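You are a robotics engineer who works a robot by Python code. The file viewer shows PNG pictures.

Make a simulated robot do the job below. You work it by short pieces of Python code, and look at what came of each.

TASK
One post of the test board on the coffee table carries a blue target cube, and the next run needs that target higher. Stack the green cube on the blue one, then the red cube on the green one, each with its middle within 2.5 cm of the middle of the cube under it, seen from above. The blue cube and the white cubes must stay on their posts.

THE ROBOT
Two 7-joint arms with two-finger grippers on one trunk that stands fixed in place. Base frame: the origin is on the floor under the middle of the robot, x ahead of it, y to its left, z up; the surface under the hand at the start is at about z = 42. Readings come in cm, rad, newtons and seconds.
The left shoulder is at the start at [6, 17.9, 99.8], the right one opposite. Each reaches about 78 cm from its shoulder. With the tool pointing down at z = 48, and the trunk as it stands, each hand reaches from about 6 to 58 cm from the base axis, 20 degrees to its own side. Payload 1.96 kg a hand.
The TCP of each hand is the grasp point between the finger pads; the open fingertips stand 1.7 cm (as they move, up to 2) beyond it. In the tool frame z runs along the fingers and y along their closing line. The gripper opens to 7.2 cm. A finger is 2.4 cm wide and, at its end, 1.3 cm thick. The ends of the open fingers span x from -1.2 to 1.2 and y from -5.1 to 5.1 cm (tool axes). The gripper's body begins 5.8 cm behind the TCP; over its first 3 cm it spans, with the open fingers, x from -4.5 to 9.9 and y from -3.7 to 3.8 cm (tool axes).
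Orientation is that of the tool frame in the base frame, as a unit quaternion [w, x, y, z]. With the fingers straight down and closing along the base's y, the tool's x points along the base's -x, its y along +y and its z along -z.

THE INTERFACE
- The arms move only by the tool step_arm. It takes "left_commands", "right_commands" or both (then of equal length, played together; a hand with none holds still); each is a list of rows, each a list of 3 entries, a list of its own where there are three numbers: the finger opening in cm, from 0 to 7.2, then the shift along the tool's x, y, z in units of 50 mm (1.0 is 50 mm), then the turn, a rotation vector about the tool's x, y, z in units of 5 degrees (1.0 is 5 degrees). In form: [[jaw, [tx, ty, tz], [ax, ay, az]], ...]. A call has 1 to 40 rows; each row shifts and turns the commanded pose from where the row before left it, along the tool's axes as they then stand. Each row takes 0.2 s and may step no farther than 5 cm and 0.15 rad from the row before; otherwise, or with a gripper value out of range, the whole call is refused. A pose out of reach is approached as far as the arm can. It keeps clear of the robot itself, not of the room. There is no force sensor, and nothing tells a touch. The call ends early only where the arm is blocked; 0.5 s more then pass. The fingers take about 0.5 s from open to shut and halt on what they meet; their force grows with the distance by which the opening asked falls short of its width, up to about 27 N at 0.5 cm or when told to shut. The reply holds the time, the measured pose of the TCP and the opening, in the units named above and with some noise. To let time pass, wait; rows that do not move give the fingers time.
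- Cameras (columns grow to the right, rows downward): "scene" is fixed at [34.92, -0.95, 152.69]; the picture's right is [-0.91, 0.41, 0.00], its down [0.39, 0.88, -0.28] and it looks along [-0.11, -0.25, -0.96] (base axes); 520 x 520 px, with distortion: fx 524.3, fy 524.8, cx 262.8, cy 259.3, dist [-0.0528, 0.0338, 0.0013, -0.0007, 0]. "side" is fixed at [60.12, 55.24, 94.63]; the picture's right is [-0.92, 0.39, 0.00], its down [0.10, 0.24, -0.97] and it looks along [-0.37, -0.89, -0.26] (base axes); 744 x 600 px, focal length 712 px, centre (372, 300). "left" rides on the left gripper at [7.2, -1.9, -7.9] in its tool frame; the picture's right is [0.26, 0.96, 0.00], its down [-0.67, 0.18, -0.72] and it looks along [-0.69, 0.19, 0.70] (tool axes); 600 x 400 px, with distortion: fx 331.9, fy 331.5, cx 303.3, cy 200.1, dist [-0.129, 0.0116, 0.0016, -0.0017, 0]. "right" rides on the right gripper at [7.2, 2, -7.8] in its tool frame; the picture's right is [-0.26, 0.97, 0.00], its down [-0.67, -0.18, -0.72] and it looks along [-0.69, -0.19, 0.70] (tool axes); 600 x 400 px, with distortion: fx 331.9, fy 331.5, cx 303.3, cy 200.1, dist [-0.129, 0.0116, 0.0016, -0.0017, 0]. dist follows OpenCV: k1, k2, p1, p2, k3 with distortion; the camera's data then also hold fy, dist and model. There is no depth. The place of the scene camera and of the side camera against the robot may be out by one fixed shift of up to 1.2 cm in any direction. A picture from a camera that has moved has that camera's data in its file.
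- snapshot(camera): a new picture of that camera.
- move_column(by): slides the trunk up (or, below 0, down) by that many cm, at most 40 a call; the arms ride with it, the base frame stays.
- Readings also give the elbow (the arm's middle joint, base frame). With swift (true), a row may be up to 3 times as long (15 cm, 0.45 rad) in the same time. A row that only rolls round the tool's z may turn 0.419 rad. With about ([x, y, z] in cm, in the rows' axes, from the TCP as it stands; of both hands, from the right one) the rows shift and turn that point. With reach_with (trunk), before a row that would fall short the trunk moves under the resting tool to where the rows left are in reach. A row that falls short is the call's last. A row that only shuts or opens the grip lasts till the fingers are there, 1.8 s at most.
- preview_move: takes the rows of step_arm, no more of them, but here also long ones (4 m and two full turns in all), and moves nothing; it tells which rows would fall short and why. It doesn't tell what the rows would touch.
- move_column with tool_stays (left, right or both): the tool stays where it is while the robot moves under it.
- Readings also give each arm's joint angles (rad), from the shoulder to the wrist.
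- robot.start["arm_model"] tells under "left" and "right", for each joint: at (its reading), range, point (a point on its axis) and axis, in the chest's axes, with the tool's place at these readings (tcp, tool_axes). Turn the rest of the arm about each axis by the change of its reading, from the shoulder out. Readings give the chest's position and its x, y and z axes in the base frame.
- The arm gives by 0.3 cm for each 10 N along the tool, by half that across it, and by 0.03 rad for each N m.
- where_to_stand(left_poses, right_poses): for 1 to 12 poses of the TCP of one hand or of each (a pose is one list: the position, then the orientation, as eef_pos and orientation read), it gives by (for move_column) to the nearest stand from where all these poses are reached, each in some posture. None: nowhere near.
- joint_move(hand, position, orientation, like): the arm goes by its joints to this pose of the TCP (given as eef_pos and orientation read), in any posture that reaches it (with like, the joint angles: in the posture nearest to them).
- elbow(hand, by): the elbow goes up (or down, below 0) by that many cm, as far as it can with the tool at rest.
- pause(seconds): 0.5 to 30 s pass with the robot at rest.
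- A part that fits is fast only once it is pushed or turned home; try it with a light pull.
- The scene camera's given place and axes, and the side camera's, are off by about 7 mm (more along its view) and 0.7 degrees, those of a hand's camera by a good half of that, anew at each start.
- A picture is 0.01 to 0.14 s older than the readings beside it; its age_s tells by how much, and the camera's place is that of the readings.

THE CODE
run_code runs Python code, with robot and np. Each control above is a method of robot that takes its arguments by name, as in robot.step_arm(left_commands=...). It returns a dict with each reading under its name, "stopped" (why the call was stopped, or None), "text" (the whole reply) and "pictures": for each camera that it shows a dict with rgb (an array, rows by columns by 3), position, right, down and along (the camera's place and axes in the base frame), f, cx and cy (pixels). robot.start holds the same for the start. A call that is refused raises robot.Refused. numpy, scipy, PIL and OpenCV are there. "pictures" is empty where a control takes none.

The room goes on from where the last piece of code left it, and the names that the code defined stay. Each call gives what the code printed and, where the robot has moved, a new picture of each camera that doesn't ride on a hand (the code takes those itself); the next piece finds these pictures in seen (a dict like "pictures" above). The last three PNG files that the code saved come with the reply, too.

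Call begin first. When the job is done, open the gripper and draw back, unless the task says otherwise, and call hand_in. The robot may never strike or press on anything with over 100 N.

Request:
begin()

```text
The code runs in /workdir/runs/start0.
t: 0.0
left_eef_pos: [40.15, -3.18, 89.27]
left_orientation: [-0.001, 0.0, 1.0, 0.0]
left_grip_width: 7.19
left_joint angles: [-0.548, 0.356, 0.005, 1.85, -0.002, 0.935, 0.553]
left_elbow: [16.76, 11.43, 123.88]
right_eef_pos: [36.89, -43.74, 88.67]
right_orientation: [-0.001, -0.001, 1.0, 0.001]
right_grip_width: 7.2
right_joint angles: [0.749, 0.374, 0.061, 1.841, -0.028, 0.929, -0.677]
right_elbow: [15.73, -26.77, 123.77]
trunk travel left (down, up): [-54.3, 44.7]
chest position: [0.08, -0.1, 99.83]
chest axes: [[1.0, 0.0002, -0.0014], [-0.0002, 1.0, 0.0013], [0.0014, -0.0013, 1.0]]
at 0 s; pictures: scene, side
```

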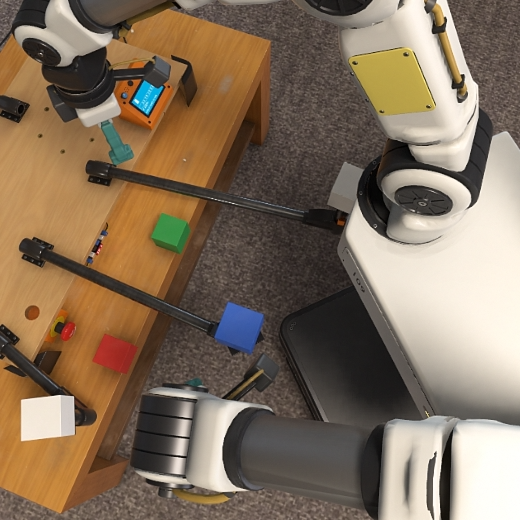

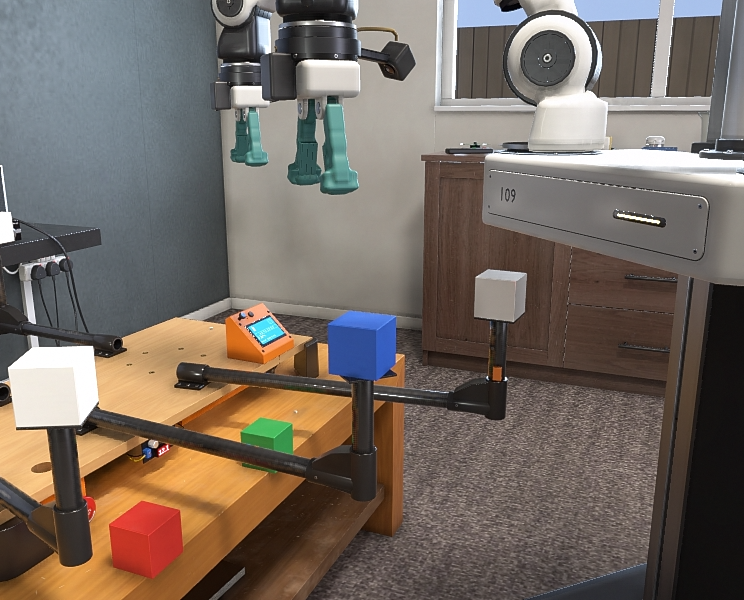

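```python
from PIL import Image
import cv2, json
print(robot.start.keys())
print(robot.start["arm_model"])
for k,v in robot.start["pictures"].items():
    print(k,{a:b for a,b in v.items() if a!='rgb'})
L=robot.snapshot(camera="left"); R=robot.snapshot(camera="right")
print(L['text'])
for r in (L,R):
    for k,v in r["pictures"].items():
        print(k,{a:b for a,b in v.items() if a!='rgb'})
        Image.fromarray(v['rgb']).resize((1200,800),Image.LANCZOS).save(f"{k}0.png")
Image.fromarray(robot.start["pictures"]["scene"]['rgb']).resize((1300,1300),Image.LANCZOS).save("scene0.png")
```

```text
dict_keys(['stopped', 'text', 't', 'left_eef_pos', 'left_orientation', 'left_grip_width', 'left_joint angles', 'left_elbow', 'right_eef_pos', 'right_orientation', 'right_grip_width', 'right_joint angles', 'right_elbow', 'trunk travel left (down, up)', 'chest position', 'chest axes', 'pictures', 'arm_model'])
{'left': {'at': [-0.54786, 0.35587, 0.00524, 1.84918, -0.00227, 0.93585, 0.55397], 'range': [[-2.25147, 2.25147], [-0.31416, 2.70526], [-2.56563, 2.56563], [0.03491, 2.56563], [-2.86234, 2.86234], [-2.00713, 0.95993], [-3.00197, 3.00197]], 'point': [[5.87, 17.97, -9.98], [5.86, 17.98, 0.02], [8.25, 16.52, 7.62], [16.61, 11.41, 24.15], [25.22, 6.09, 21.01], [39.82, -2.95, 8.43], [39.83, -2.96, 1.43]], 'axis': [[-0.0014, 0.0013, 1.0], [0.5208, 0.8537, -0.0003], [-0.2961, 0.1803, -0.938], [0.525, 0.8511, -0.0021], [-0.6858, 0.4245, 0.5912], [0.5261, 0.8504, -0.0003], [-0.002, 0.0016, 1.0]], 'slides': [False, False, False, False, False, False, False], 'tcp': [39.86, -2.97, -10.37], 'tool_axes': [[-1.0, -0.0001, -0.002], [-0.0001, 1.0, -0.0016], [0.002, -0.0016, -1.0]]}, 'right': {'at': [0.74927, 0.37367, 0.06056, 1.84062, -0.02758, 0.92782, -0.67666], 'range': [[-2.25147, 2.25147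], [-0.31416, 2.70526], [-2.56563, 2.56563], [0.03491, 2.56563], [-2.86234, 2.86234], [-2.00713, 0.95993], [-3.00197, 3.00197]], 'point': [[5.87, -17.74, -9.93], [5.86, -17.73, 0.07], [8.01, -19.73, 7.62], [15.53, -26.44, 23.97], [23.34, -32.84, 20.75], [36.65, -43.52, 8.02], [36.67, -43.53, 1.02]], 'axis': [[0.0014, -0.0013, -1.0], [0.6811, 0.7322, 0.0001], [0.266, -0.2475, 0.9317], [0.6386, 0.7693, 0.0221], [0.6251, -0.5018, -0.5978], [0.626, 0.7799, 0.0], [0.0017, -0.0014, -1.0]], 'slides': [False, False, False, False, False, False, False], 'tcp': [36.69, -43.55, -10.78], 'tool_axes': [[-1.0, -0.0003, -0.0017], [-0.0003, 1.0, -0.0014], [0.0017, -0.0014, -1.0]]}}
scene {'position': array([ 34.92,  -0.95, 152.69]), 'right': array([-0.9138,  0.4062,  0.    ]), 'down': array([ 0.3905,  0.8784, -0.2757]), 'along': array([-0.112 , -0.2519, -0.9613]), 'f': 524.3, 'cx': 262.8, 'cy': 259.3, 'fy': 524.8, 'dist': array([-0.0528,  0.0338,  0.0013, -0.0007,  0.    ]), 'model': 'radial', 'age_s': 0.077}
right {'position': array([ 29.75, -41.74,  96.68]), 'right': array([0.2616, 0.9652, 0.0014]), 'down': array([ 0.6754, -0.184 ,  0.7141]), 'along': array([ 0.6895, -0.1859, -0.7   ]), 'f': 331.9, 'cx': 303.3, 'cy': 200.1, 'fy': 331.5, 'dist': array([-0.129 ,  0.0116,  0.0016, -0.0017,  0.    ]), 'model': 'radial', 'age_s': 0.034}
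left {'position': array([32.99, -5.35, 97.21]), 'right': array([-2.628e-01,  9.648e-01,  7.000e-04]), 'down': array([0.6746, 0.1832, 0.715 ]), 'along': array([ 0.6898,  0.1884, -0.6991]), 'f': 331.9, 'cx': 303.3, 'cy': 200.1, 'fy': 331.5, 'dist': array([-0.129 ,  0.0116,  0.0016, -0.0017,  0.    ]), 'model': 'radial', 'age_s': 0.042}
side {'position': array([60.12, 55.24, 94.63]), 'right': array([-0.9218,  0.3877,  0.    ]), 'down': array([ 0.0991,  0.2356, -0.9668]), 'along': array([-0.3748, -0.8912, -0.2556]), 'f': 712.4, 'cx': 372.0, 'cy': 300.0, 'age_s': 0.101}
taken
left {'position': array([32.99, -5.35, 97.21]), 'right': array([-2.628e-01,  9.648e-01,  7.000e-04]), 'down': array([0.6746, 0.1832, 0.715 ]), 'along': array([ 0.6898,  0.1884, -0.6991]), 'f': 331.9, 'cx': 303.3, 'cy': 200.1, 'fy': 331.5, 'dist': array([-0.129 ,  0.0116,  0.0016, -0.0017,  0.    ]), 'model': 'radial', 'age_s': 0.042}
right {'position': array([ 29.75, -41.74,  96.68]), 'right': array([0.2616, 0.9652, 0.0014]), 'down': array([ 0.6754, -0.184 ,  0.7141]), 'along': array([ 0.6895, -0.1859, -0.7   ]), 'f': 331.9, 'cx': 303.3, 'cy': 200.1, 'fy': 331.5, 'dist': array([-0.129 ,  0.0116,  0.0016, -0.0017,  0.    ]), 'model': 'radial', 'age_s': 0.034}
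at 0 s; pictures: left0.png, right0.png, scene0.png
```

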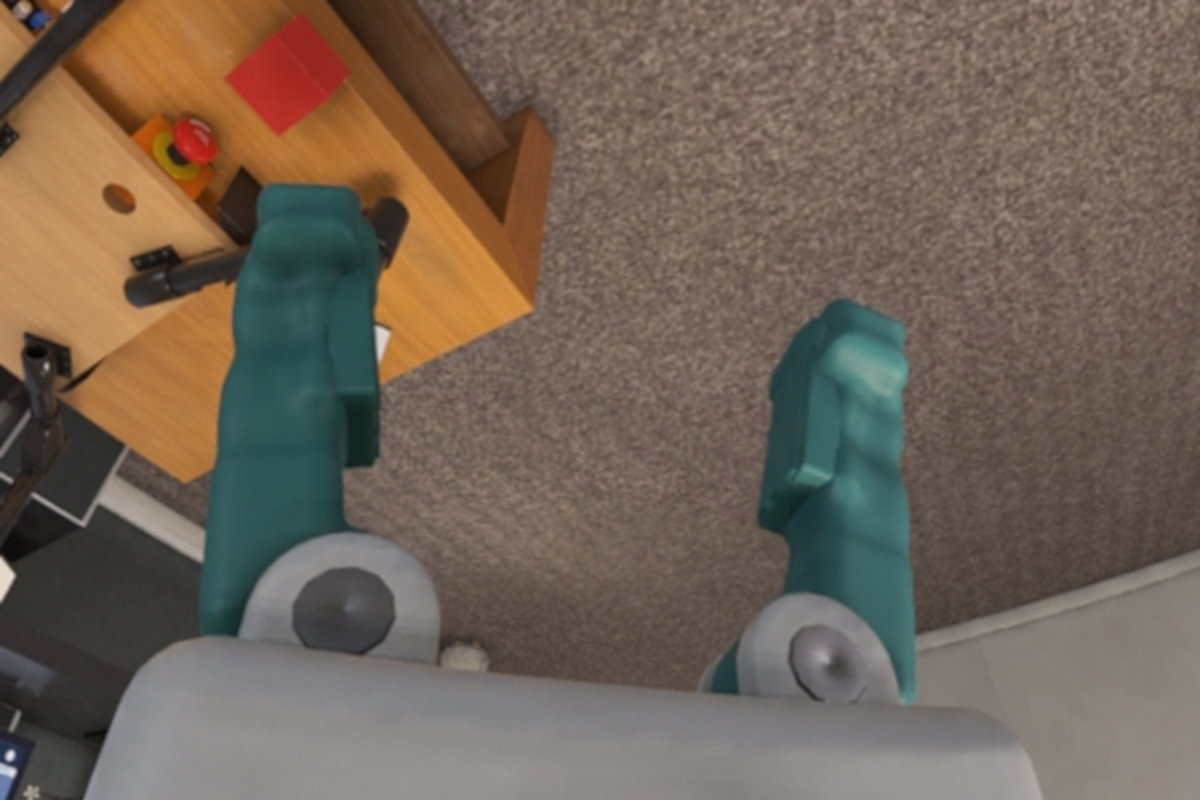

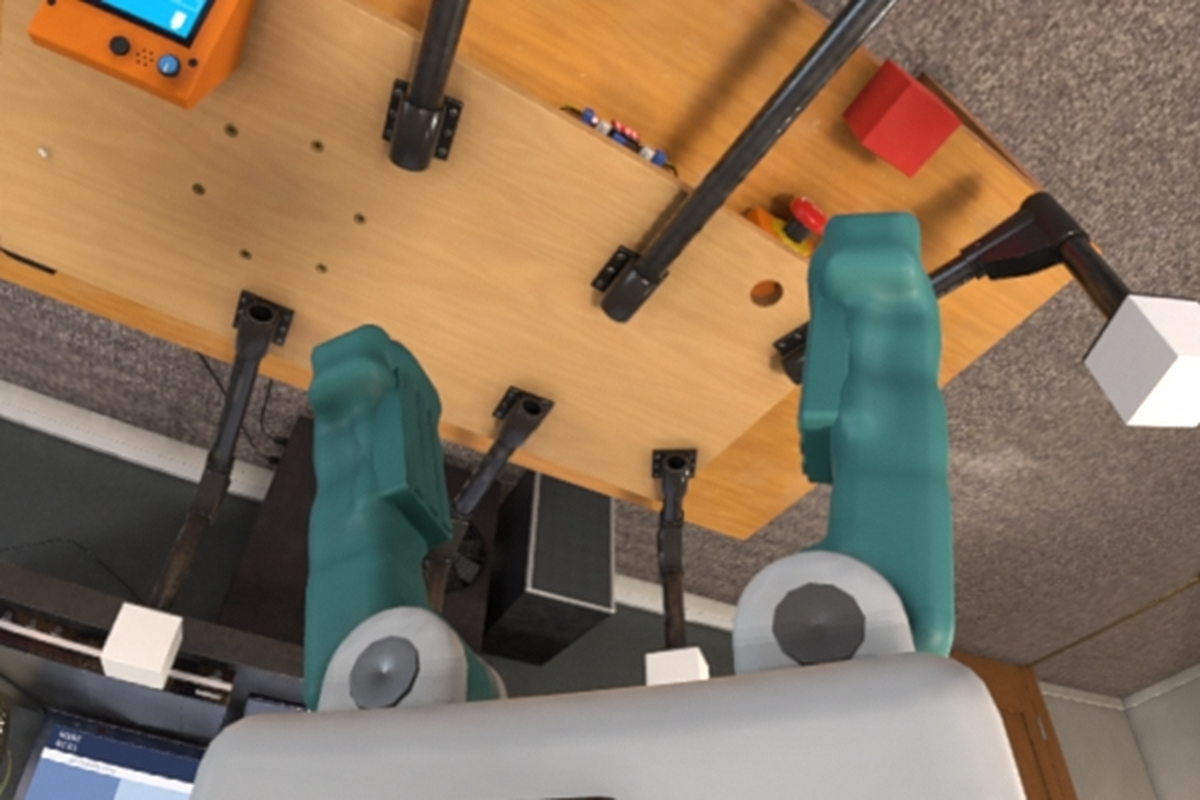

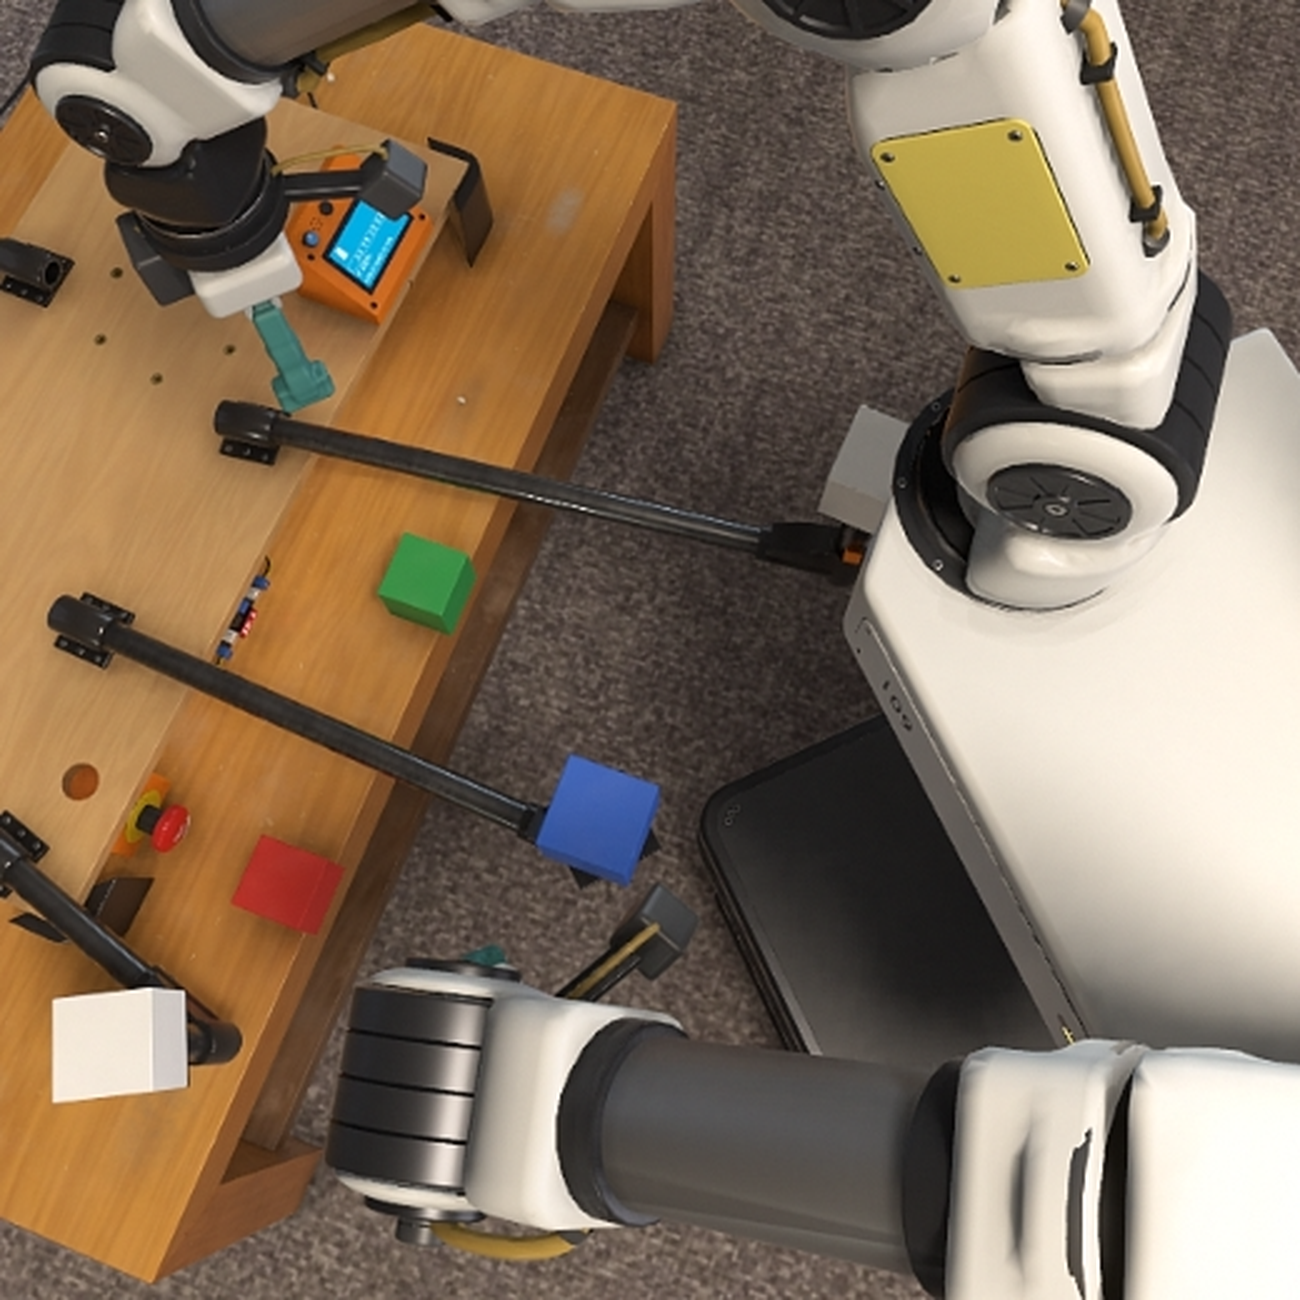

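```python
P0=dict(robot.start["pictures"]); P0['left']=L['pictures']['left']; P0['right']=R['pictures']['right']
def K_of(c): return np.array([[c['f'],0,c['cx']],[0,c.get('fy',c['f']),c['cy']],[0,0,1.]])
def D_of(c): return np.array(c.get('dist',np.zeros(5)),float)
def Rm(c):
    M=np.array([c['right'],c['down'],c['along']],float)
    u,s,vt=np.linalg.svd(M); return u@vt
def ray(c,uv):
    p=cv2.undistortPointsIter(np.array([[uv]],float),K_of(c),D_of(c),None,None,(cv2.TERM_CRITERIA_COUNT|cv2.TERM_CRITERIA_EPS,100,1e-9))[0,0]
    d=Rm(c).T@np.array([p[0],p[1],1.]); return np.array(c['position'],float),d/np.linalg.norm(d)
def proj(c,X):
    X=np.atleast_2d(np.array(X,float)); Xc=(X-np.array(c['position']))@Rm(c).T
    p,_=cv2.projectPoints(Xc,np.zeros(3),np.zeros(3),K_of(c),D_of(c)); return p[:,0]
def tri(*obs):
    A=np.zeros((3,3));b=np.zeros(3);rs=[ray(c,uv) for c,uv in obs]
    for o,d in rs:
        M=np.eye(3)-np.outer(d,d);A+=M;b+=M@o
    X=np.linalg.solve(A,b)
    return X.round(2),[round(float(np.linalg.norm(np.cross(X-o,d))),2) for o,d in rs]
def onz(c,uv,z):
    o,d=ray(c,uv); return (o+d*(z-o[2])/d[2]).round(2)
from PIL import ImageDraw
def crop(c,x0,y0,w,h,s,step=10):
    im=Image.fromarray(c['rgb']).crop((x0,y0,x0+w,y0+h)).resize((w*s,h*s),Image.BICUBIC)
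    d=ImageDraw.Draw(im)
    for x in range((x0+step-1)//step*step,x0+w,step):
        X=(x-x0+.5)*s; d.line([(X,0),(X,8)],fill='yellow'); d.text((X+2,8),str(x),fill='yellow')
    for y in range((y0+step-1)//step*step,y0+h,step):
        Y=(y-y0+.5)*s; d.line([(0,Y),(8,Y)],fill='yellow'); d.text((10,Y-5),str(y),fill='yellow')
    return im
def tile(ims,n):
    w=max(i.width for i in ims);h=max(i.height for i in ims)
    T=Image.new('RGB',(w*n,h*((len(ims)+n-1)//n)))
    for k,i in enumerate(ims): T.paste(i,(w*(k%n),h*(k//n)))
    return T
tile([crop(P0['scene'],200,290,80,80,7),crop(P0['scene'],130,195,80,80,7),crop(P0['scene'],80,315,80,80,7),crop(P0['scene'],10,375,80,80,7)],2).save('a.png')
tile([crop(P0['side'],315,300,100,100,6),crop(P0['side'],220,400,100,100,6),crop(P0['side'],95,490,100,100,6),crop(P0['side'],0,340,100,100,6)],2).save('b.png')
```

```text
at 0 s; pictures: a.png, b.png
```

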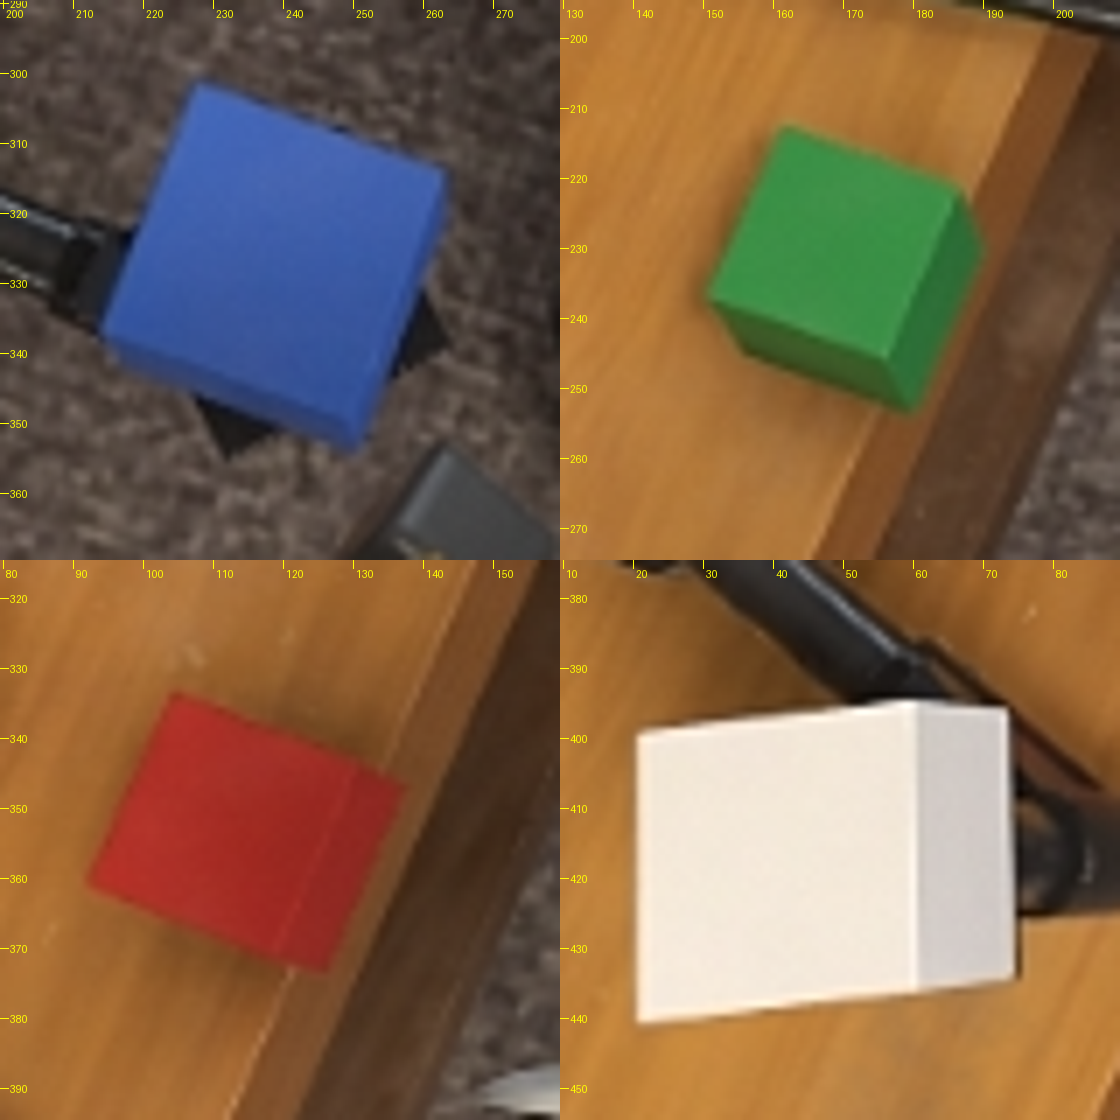

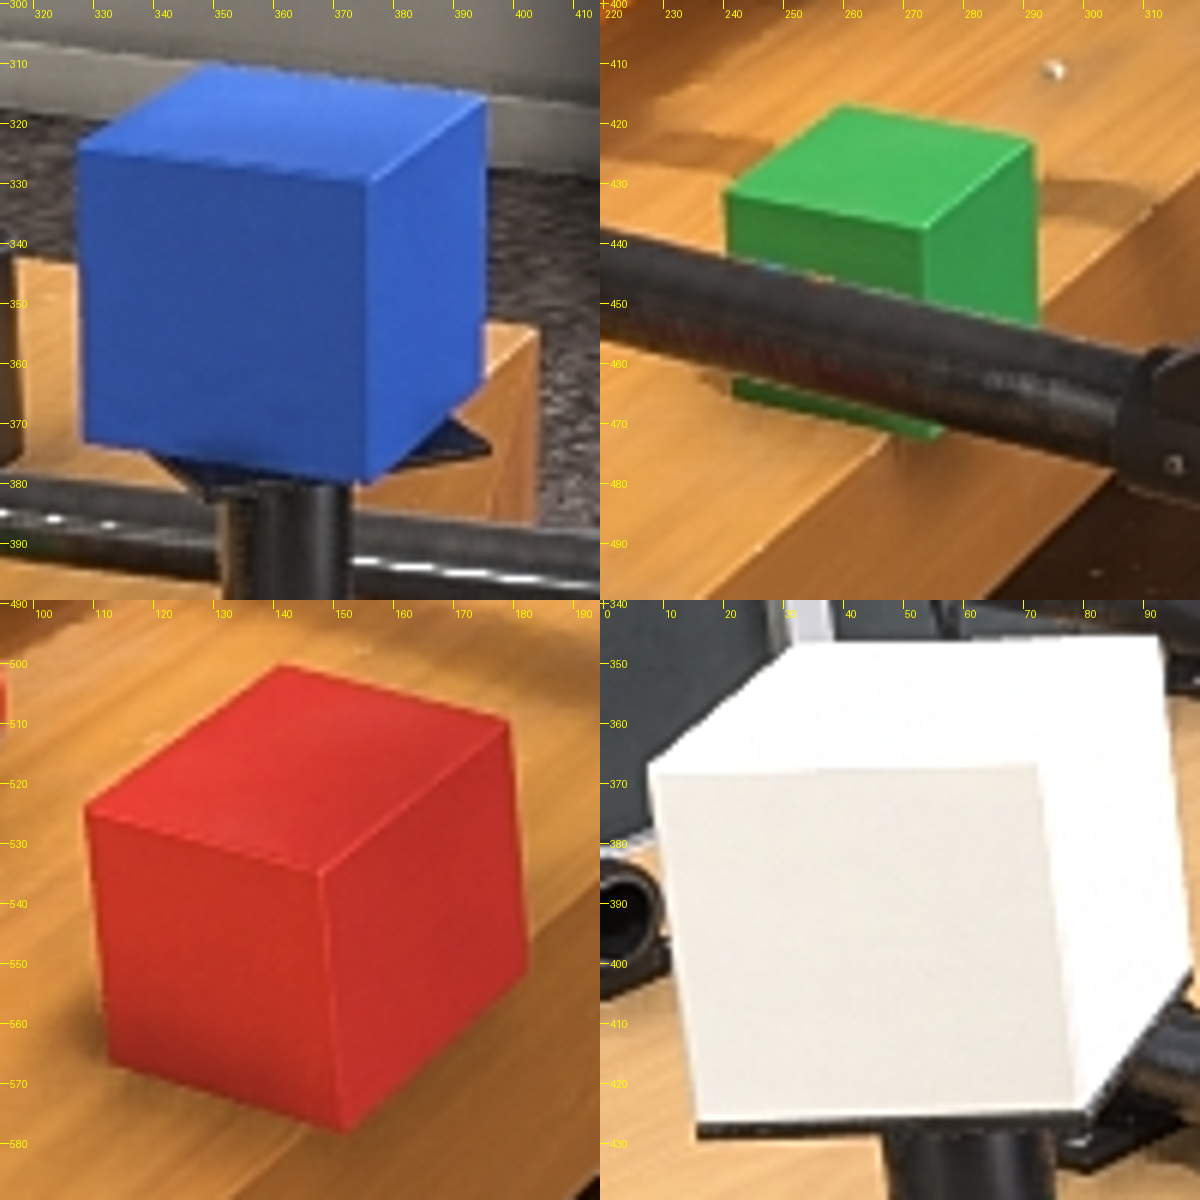

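```python
sc,sd=P0['scene'],P0['side']
def s(px,py,x0,y0,ox,oy,k): return (x0+(px-ox)/k-.5,y0+(py-oy)/k-.5)
obs={
'blue':[((198,79),(207,62)),((447,172),(487,97)),((355,422),(368,183)),((102,330),(77,146))],
'green':[((783,123),(843,104)),((960,188),(1032,142)),((886,359),(925,228)),((706,295),(724,191))],
'red':[((174,690),(283,663)),((355,762),(511,721)),((272,958),(321,874)),((86,884),(85,806))],
'white':[((636,734),(795,643)),((916,700),(1160,635)),((917,991),(1038,764)),((637,1023),(648,764))]}
og={'blue':((200,290,0,0,7),(315,300,0,0,6)),'green':((130,195,560,0,7),(220,400,600,0,6)),'red':((80,315,0,560,7),(95,490,0,600,6)),'white':((10,375,560,560,7),(0,340,600,600,6))}
for k in obs:
    pts=[]
    for a,b in obs[k]:
        X,e=tri((sc,s(*a,*og[k][0])),(sd,s(*b,*og[k][1]))); pts.append(X); print(k,X,e)
    pts=np.array(pts); print('  centre',pts.mean(0),'edges',[round(np.linalg.norm(pts[i]-pts[i-1]),2) for i in range(4)],'ang',[round(np.degrees(np.arctan2(*(pts[i]-pts[i-1])[[1,0]])),1) for i in range(4)])
print('green bottom',tri((sc,s(915,415,*og['green'][0])),(sd,s(936,438,*og['green'][1]))))
print('red bottom',tri((sc,s(326,974,*og['red'][0])),(sd,s(346,1134,*og['red'][1]))))
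print('blue bottom',tri((sc,s(357,454,*og['blue'][0])),(sd,s(368,485,*og['blue'][1]))))
print('table corner',tri((sc,(270.5,41)),(sd,(404,354))))
print('rod1 base',tri((sc,(90,168)),(sd,(182,373))))
print('rod1 elbow',tri((sc,(340,222)),(sd,(497,400))))
print('grey cube', tri((sc,(345,162)),(sd,(488,269))))
print('proj tcp L',proj(sd,robot.start['left_eef_pos']),proj(sd,robot.start['right_eef_pos']),proj(sc,robot.start['right_eef_pos']))
```

```text
blue [ 32.81 -17.76  72.92] [0.52, 0.52]
blue [ 28.73 -13.67  72.83] [0.4, 0.4]
blue [32.82 -9.53 72.86] [0.34, 0.34]
blue [ 36.89 -13.52  72.91] [0.5, 0.5]
  centre [ 32.8125 -13.62    72.88  ] edges [np.float64(5.88), np.float64(5.78), np.float64(5.82), np.float64(5.7)] ang [np.float64(-133.9), np.float64(134.9), np.float64(45.3), np.float64(-44.4)]
green [ 37.37 -46.02  48.99] [0.92, 0.92]
green [ 33.37 -41.97  48.89] [0.78, 0.78]
green [ 37.32 -37.76  49.13] [0.82, 0.82]
green [ 41.41 -41.79  49.13] [0.91, 0.91]
  centre [ 37.3675 -41.885   49.035 ] edges [np.float64(5.85), np.float64(5.69), np.float64(5.78), np.float64(5.74)] ang [np.float64(-133.7), np.float64(134.6), np.float64(46.8), np.float64(-44.6)]
red [ 56.76 -26.63  49.55] [0.89, 0.89]
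red [ 52.81 -22.66  49.52] [0.85, 0.85]
red [ 56.79 -18.53  49.61] [0.83, 0.83]
red [ 60.75 -22.51  49.7 ] [0.91, 0.91]
  centre [ 56.7775 -22.5825  49.595 ] edges [np.float64(5.74), np.float64(5.6), np.float64(5.74), np.float64(5.62)] ang [np.float64(-134.1), np.float64(134.9), np.float64(46.1), np.float64(-45.1)]
white [ 65.93 -16.5   73.49] [1.06, 1.06]
white [ 60.48 -14.78  73.37] [0.91, 0.91]
white [62.32 -9.22 73.33] [0.89, 0.89]
white [ 67.63 -10.96  73.57] [1.01, 1.01]
  centre [ 64.09  -12.865  73.44 ] edges [np.float64(5.8), np.float64(5.72), np.float64(5.86), np.float64(5.59)] ang [np.float64(-107.1), np.float64(162.5), np.float64(71.7), np.float64(-18.1)]
green bottom (array([ 37.31, -37.68,  43.57]), [0.85, 0.85])
red bottom (array([ 56.74, -18.41,  44.14]), [0.79, 0.79])
blue bottom (array([32.9 , -9.42, 67.37]), [0.38, 0.38])
table corner (array([ -3.67, -80.59,  42.6 ]), [0.97, 0.97])
rod1 base (array([ 47.18, -59.55,  53.05]), [1.15, 1.15])
rod1 elbow (array([  5.75, -27.56,  53.67]), [0.33, 0.33])
grey cube (array([  5.63, -31.76,  72.48]), [0.37, 0.37])
proj tcp L [[322.41239721 176.49709458]] [[249.26319203 156.2757482 ]] [[124.24425856 120.86791673]]
at 0 s; pictures: none, as the robot has not moved
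```

```python
from scipy.spatial.transform import Rotation as Rot
from scipy.optimize import least_squares
AM=robot.start['arm_model']
state={k:v for k,v in robot.start.items() if k not in('pictures','arm_model')}
def upd(r):
    for k,v in r.items():
        if k not in('pictures',): state[k]=v
    return r
def q2R(q): return Rot.from_quat([q[1],q[2],q[3],q[0]]).as_matrix()
def R2q(M):
    q=Rot.from_matrix(M).as_quat(); return [float(q[3]),float(q[0]),float(q[1]),float(q[2])]
def pose(h): return np.array(state[h+'_eef_pos'],float),q2R(state[h+'_orientation'])
def fk(h,q,chest=None):
    m=AM[h]; Rr=np.eye(3); t=np.zeros(3); pts=[];axs=[]
    for i in range(7):
        p=Rr@np.array(m['point'][i])+t; a=Rr@np.array(m['axis'][i]); a/=np.linalg.norm(a)
        pts.append(p);axs.append(a)
        Q=Rot.from_rotvec(a*(q[i]-m['at'][i])).as_matrix()
        Rr=Q@Rr; t=Q@(t-p)+p
    tcp=Rr@np.array(m['tcp'])+t; T=Rr@np.array(m['tool_axes']).T
    C=np.array(state['chest axes']).T; c=np.array(state['chest position'] if chest is None else chest,float)
    return C@tcp+c,C@T,np.array(pts)@C.T+c,np.array(axs)@C.T
print(fk('right',state['right_joint angles'])[:3])
def Rdown(yaw,lean=0):
    # yaw (deg): heading of -tool x (where the camera looks); lean>0: fingers point toward that heading
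    return Rot.from_euler('z',yaw,degrees=True).as_matrix()@Rot.from_euler('y',-lean,degrees=True).as_matrix()@np.diag([-1.,1,-1])
def rows_to(p0,R0,p1,R1,jaw,step=2.5,astep=0.1,ease=True):
    rv=Rot.from_matrix(R0.T@R1).as_rotvec(); d=np.array(p1,float)-p0
    n=max(1,int(np.ceil(max(np.linalg.norm(d)/step,np.linalg.norm(rv)/astep))))
    w=np.ones(n)
    if ease and n>=2: w=np.r_[0.33,0.67,np.ones(n-1),0.67,0.33]
    w=w/w.sum(); rows=[];Rc=R0.copy()
    for x in w:
        rows.append([float(jaw),[float(v) for v in Rc.T@d*x/5],[float(v) for v in np.degrees(rv*x)/5]])
        Rc=Rc@Rot.from_rotvec(rv*x).as_matrix()
    return rows
print('chest top corner',tri((sc,(341,243)),(sd,(485,157))))
print('rod2 base',tri((sc,(24,245)),(sd,(80,410))))
print('post2 elbow',onz(sd,(364,478),53), onz(sc,(213,328),53), onz(sc,(24,245),53))
print('rod3',onz(sc,(0,343),53),onz(sc,(87,417),53))
tile([crop(sd,440,130,300,300,3,20),crop(sc,280,110,200,200,4,20)],2).save('a.png')
```

```text
(array([ 36.7483954 , -43.58639409,  88.91881639]), array([[-1.00000012e+00, -1.78131500e-03, -1.25577238e-03],
       [-1.77832262e-03,  9.99999843e-01,  9.60536372e-04],
       [ 1.25390144e-03,  9.63000282e-04, -1.00000300e+00]]), array([[  5.939646  , -17.825917  ,  89.86872   ],
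       [  5.94364481, -17.82891792,  99.868747  ],
       [  8.10698092, -19.83941404, 107.41216281],
       [ 15.65794658, -26.56962614, 123.73960935],
       [ 23.46773877, -32.95660859, 120.49330141],
       [ 36.76395858, -43.60078135, 107.71890525],
       [ 36.76326837, -43.59424835, 100.71885984]]))
chest top corner (array([ 17.25, -15.18,  89.65]), [0.48, 0.48])
rod2 base (array([ 63.72, -48.31,  54.01]), [1.87, 1.87])
post2 elbow [ 31.68 -14.82  53.  ] [ 37.52 -18.49  53.  ] [ 65.97 -49.35  53.  ]
rod3 [ 75.94 -32.31  53.  ] [ 64.98 -12.71  53.  ]
at 0 s; pictures: a.png
```

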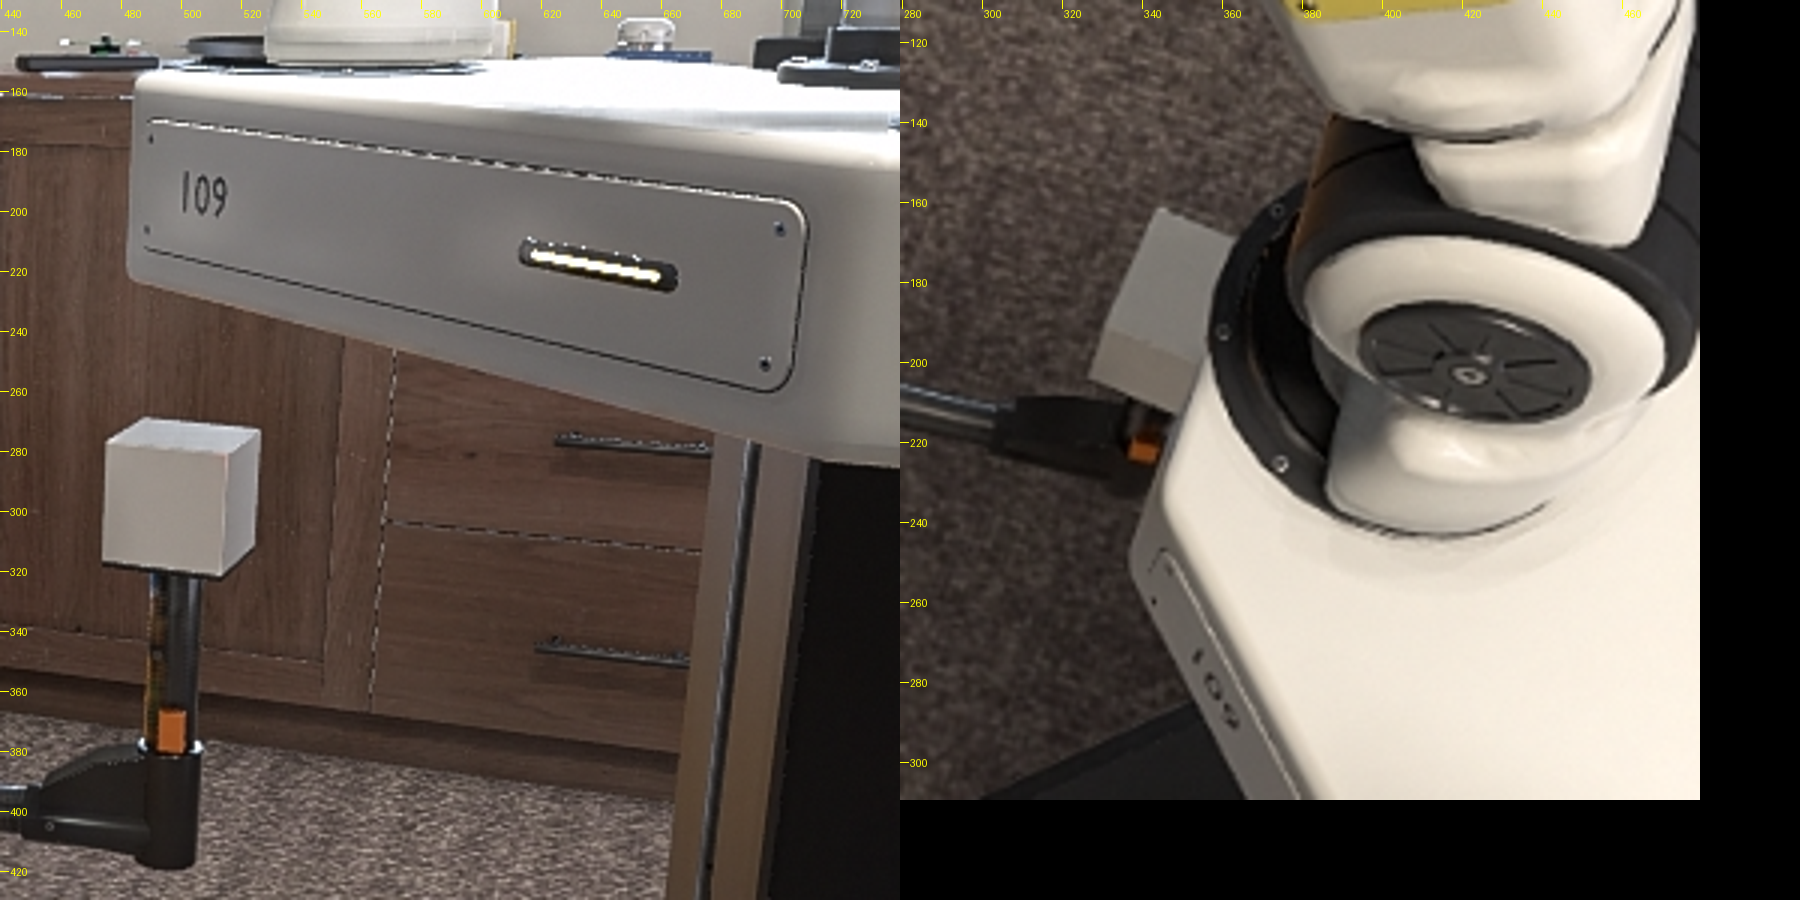

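```python
views=[]
def snap(cam,tag=''):
    r=upd(robot.snapshot(camera=cam)); c=r['pictures'][cam]; c['cam']=cam; c['tag']=tag
    if cam in('left','right'):
        c['tcp'],c['Rt']=pose(cam)
    views.append(c); return c
for k in('left','right'):
    c=P0[k]; c['cam']=k;c['tag']='start'; c['tcp']=np.array(robot.start[k+'_eef_pos']);c['Rt']=q2R(robot.start[k+'_orientation']); views.append(c)
def show(h):
    p,Rr=pose(h)
    print(h,'tcp',p,'toolz',Rr[:,2].round(3),'tooly',Rr[:,1].round(3),'grip',state[h+'_grip_width'],'q',state[h+'_joint angles'],'elbow',state[h+'_elbow'],'chest z',state['chest position'][2],'stopped',state['stopped'],'t',state['t'])
jaw={'left':7.2,'right':7.2}
def go(h,p,Rr=None,step=2.5,astep=0.1,prev=True):
    p0,R0=pose(h)
    if Rr is None: Rr=R0
    rows=rows_to(p0,R0,np.array(p,float),Rr,jaw[h],step,astep)
    assert len(rows)<=40,len(rows)
    r=upd(robot.step_arm(**{h+'_commands':rows}))
    p1,R1=pose(h)
    show(h); print('   err',(p1-p).round(2),np.degrees(Rot.from_matrix(R1@Rr.T).as_rotvec()).round(2))
    return r
def prev(h,wps):
    p0,R0=pose(h); rows=[]
    for p,Rr in wps:
        rows+=rows_to(p0,R0,np.array(p,float),Rr,jaw[h],4.9,0.149,False); p0,R0=np.array(p,float),Rr
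    r=robot.preview_move(**{h+'_commands':rows}); print(len(rows),r['text']); return r
r=prev('left',[((36,10,87),Rdown(-90))])
r=prev('right',[((33,-40,76),Rdown(-45))])
```

```text
11 every row is in reach
6 every row is in reach
at 0 s; pictures: scene, side
```

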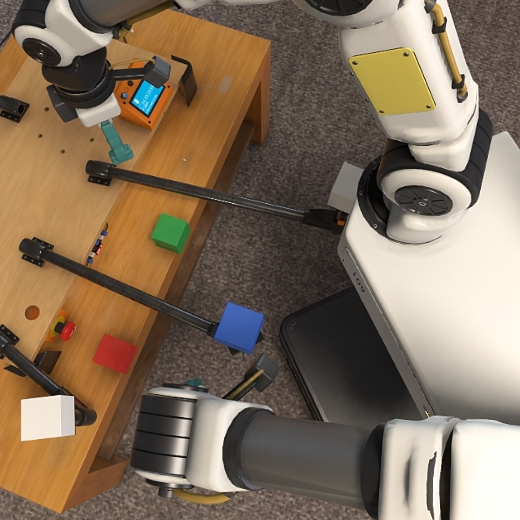

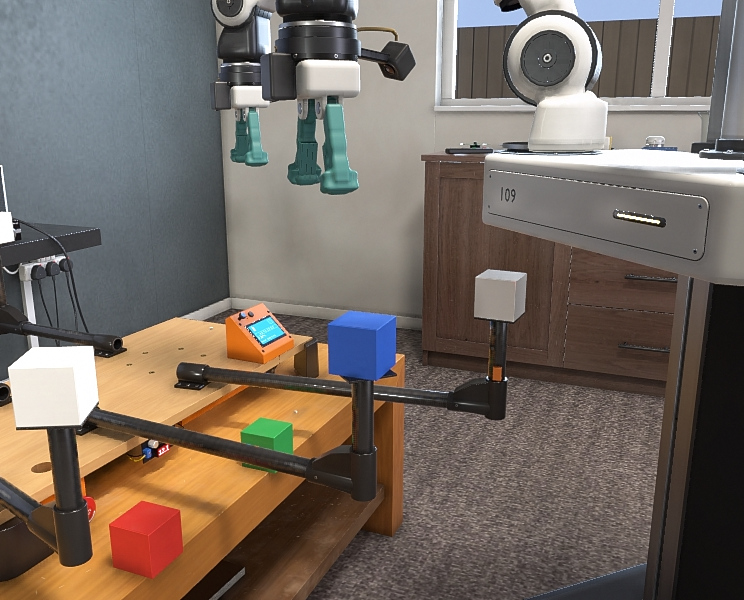

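```python
go('left',(36,10,87),Rdown(-90)); a=snap('left','l1')
go('right',(33,-41,80),Rdown(-45)); b=snap('right','r1')
def big(c,k=2): 
    im=Image.fromarray(c['rgb']); return im.resize((int(im.width*k),int(im.height*k)),Image.BICUBIC)
big(a).save('a.png');big(b).save('b.png')
```

```text
left tcp [35.77  9.93 87.17] toolz [ 0.003 -0.003 -1.   ] tooly [1.    0.006 0.003] grip 7.19 q [-0.147, 0.117, 0.11, 2.264, -0.016, 0.756, -1.299] elbow [12.42, 16.58, 126.3] chest z 99.83 stopped None t 4.8
   err [-0.23 -0.07  0.17] [-0.16 -0.16  0.32]
right tcp [ 32.91 -40.96  80.24] toolz [-0.003 -0.003 -1.   ] tooly [ 0.705  0.709 -0.004] grip 7.2 q [0.62, 0.438, -0.094, 2.094, 0.066, 0.611, 0.023] elbow [17.58, -26.39, 123.13] chest z 99.83 stopped None t 8.3
   err [-0.09  0.04  0.24] [-0.17  0.19  0.18]
at 8 s; pictures: scene, side, a.png, b.png
```

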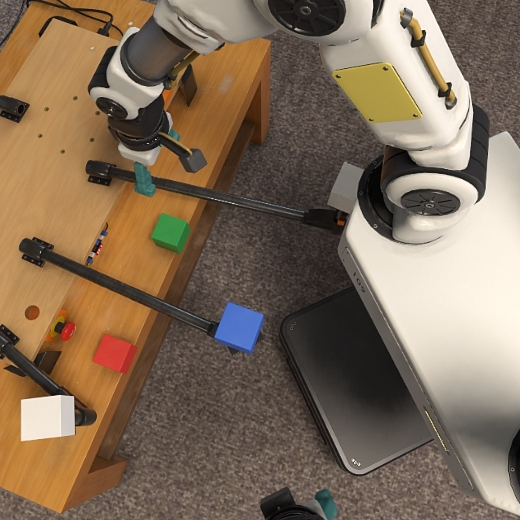

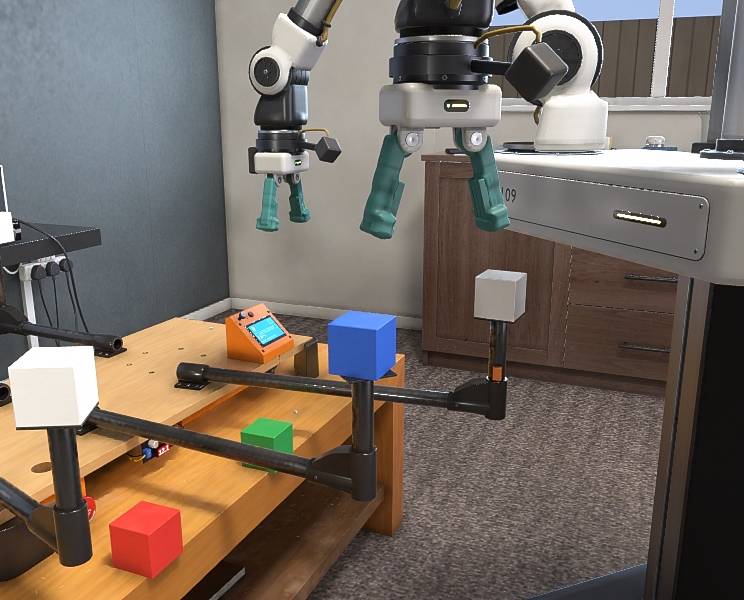

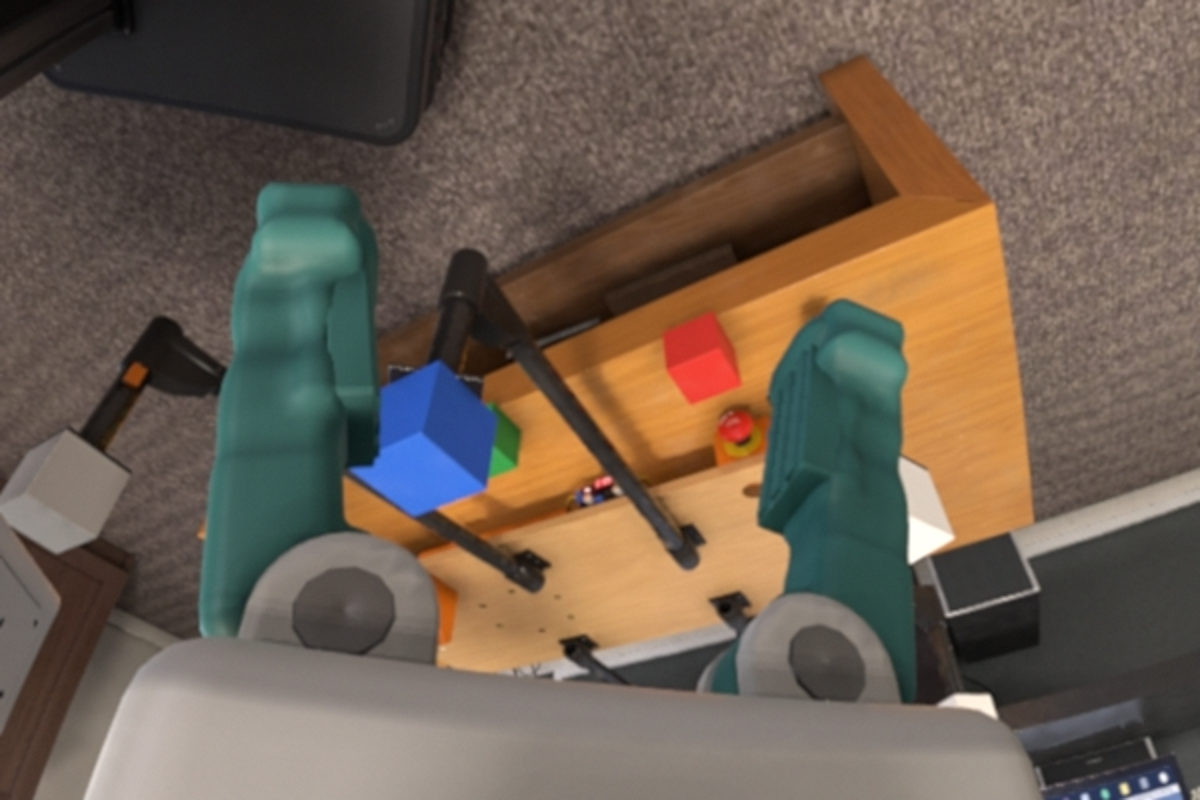

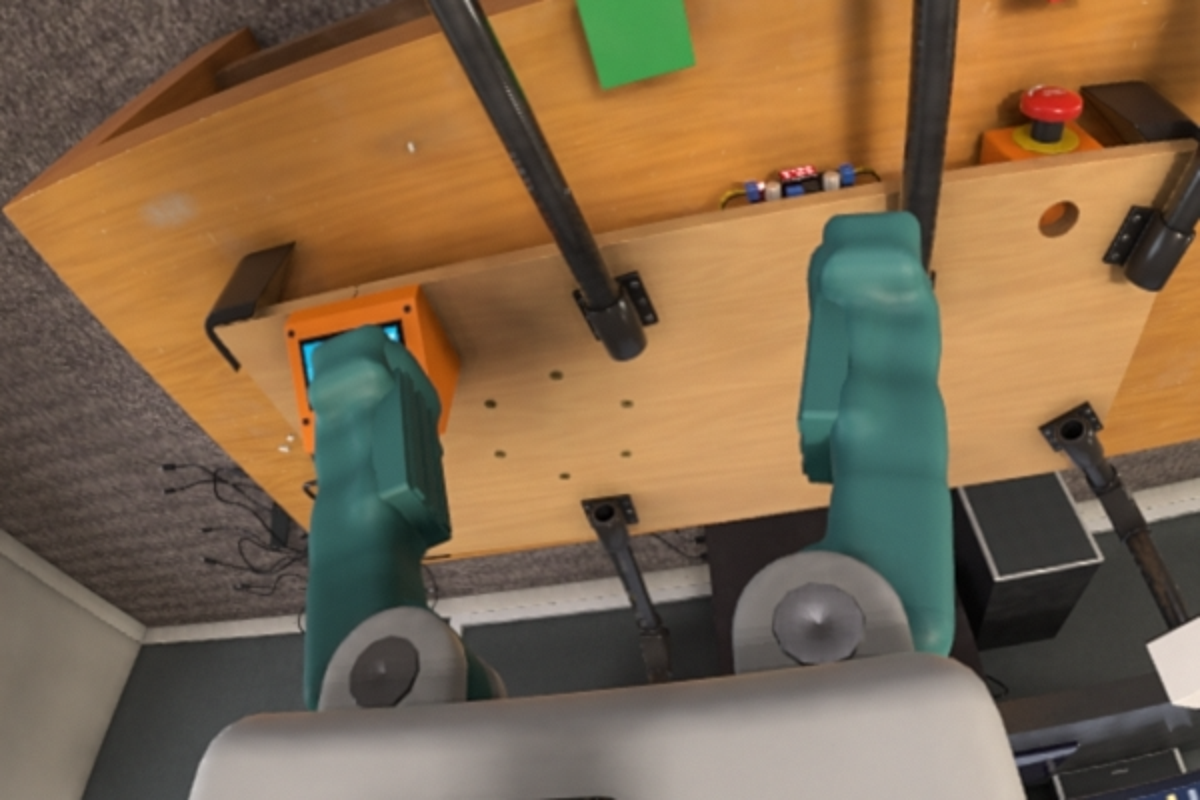

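```python
ims=[]
go('right',(30,-38,68),Rdown(-45)); ims.append(big(snap('right','r2'),1.5))
go('right',(42,-36,70),Rdown(-135),astep=0.12); ims.append(big(snap('right','r3'),1.5))
go('right',(44,-34,72),Rdown(-45),astep=0.12); ims.append(big(snap('right','r4'),1.5))
go('right',(46,-31,72),Rdown(45),astep=0.12); ims.append(big(snap('right','r5'),1.5))
tile(ims,2).save('a.png')
```

```text
right tcp [ 30.2  -37.85  68.04] toolz [ 0.003 -0.003 -1.   ] tooly [ 0.712  0.702 -0.   ] grip 7.2 q [0.654, 0.768, -0.037, 2.161, 0.12, 0.209, -0.005] elbow [22.79, -30.76, 116.74] chest z 99.83 stopped None t 10.4
   err [0.2  0.15 0.04] [-0.19 -0.17 -0.43]
right tcp [ 41.95 -36.05  69.92] toolz [-0.     0.011 -1.   ] tooly [ 0.707 -0.707 -0.008] grip 7.2 q [0.103, 0.918, -0.433, 1.803, 0.675, 0.576, 1.386] elbow [29.21, -21.74, 113.88] chest z 99.88 stopped None t 14.2
   err [-0.05 -0.05 -0.08] [0.62 0.01 0.03]
right tcp [ 43.87 -33.98  71.97] toolz [ 0.001 -0.007 -1.   ] tooly [ 0.704  0.71  -0.004] grip 7.2 q [0.279, 0.815, -0.141, 1.792, 0.19, 0.543, 0.241] elbow [26.93, -24.34, 115.76] chest z 99.88 stopped None t 18.1
   err [-0.13  0.02 -0.03] [-0.41 -0.08  0.23]
right tcp [ 46.05 -31.02  72.09] toolz [-0.001 -0.003 -1.   ] tooly [-0.707  0.707 -0.001] grip 7.2 q [0.48, 0.841, 0.199, 1.742, -0.274, 0.585, -0.902] elbow [26.02, -27.66, 115.3] chest z 99.88 stopped None t 22.0
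   err [ 0.05 -0.02  0.09] [-0.15  0.06  0.03]
at 22 s; pictures: scene, side, a.png
```

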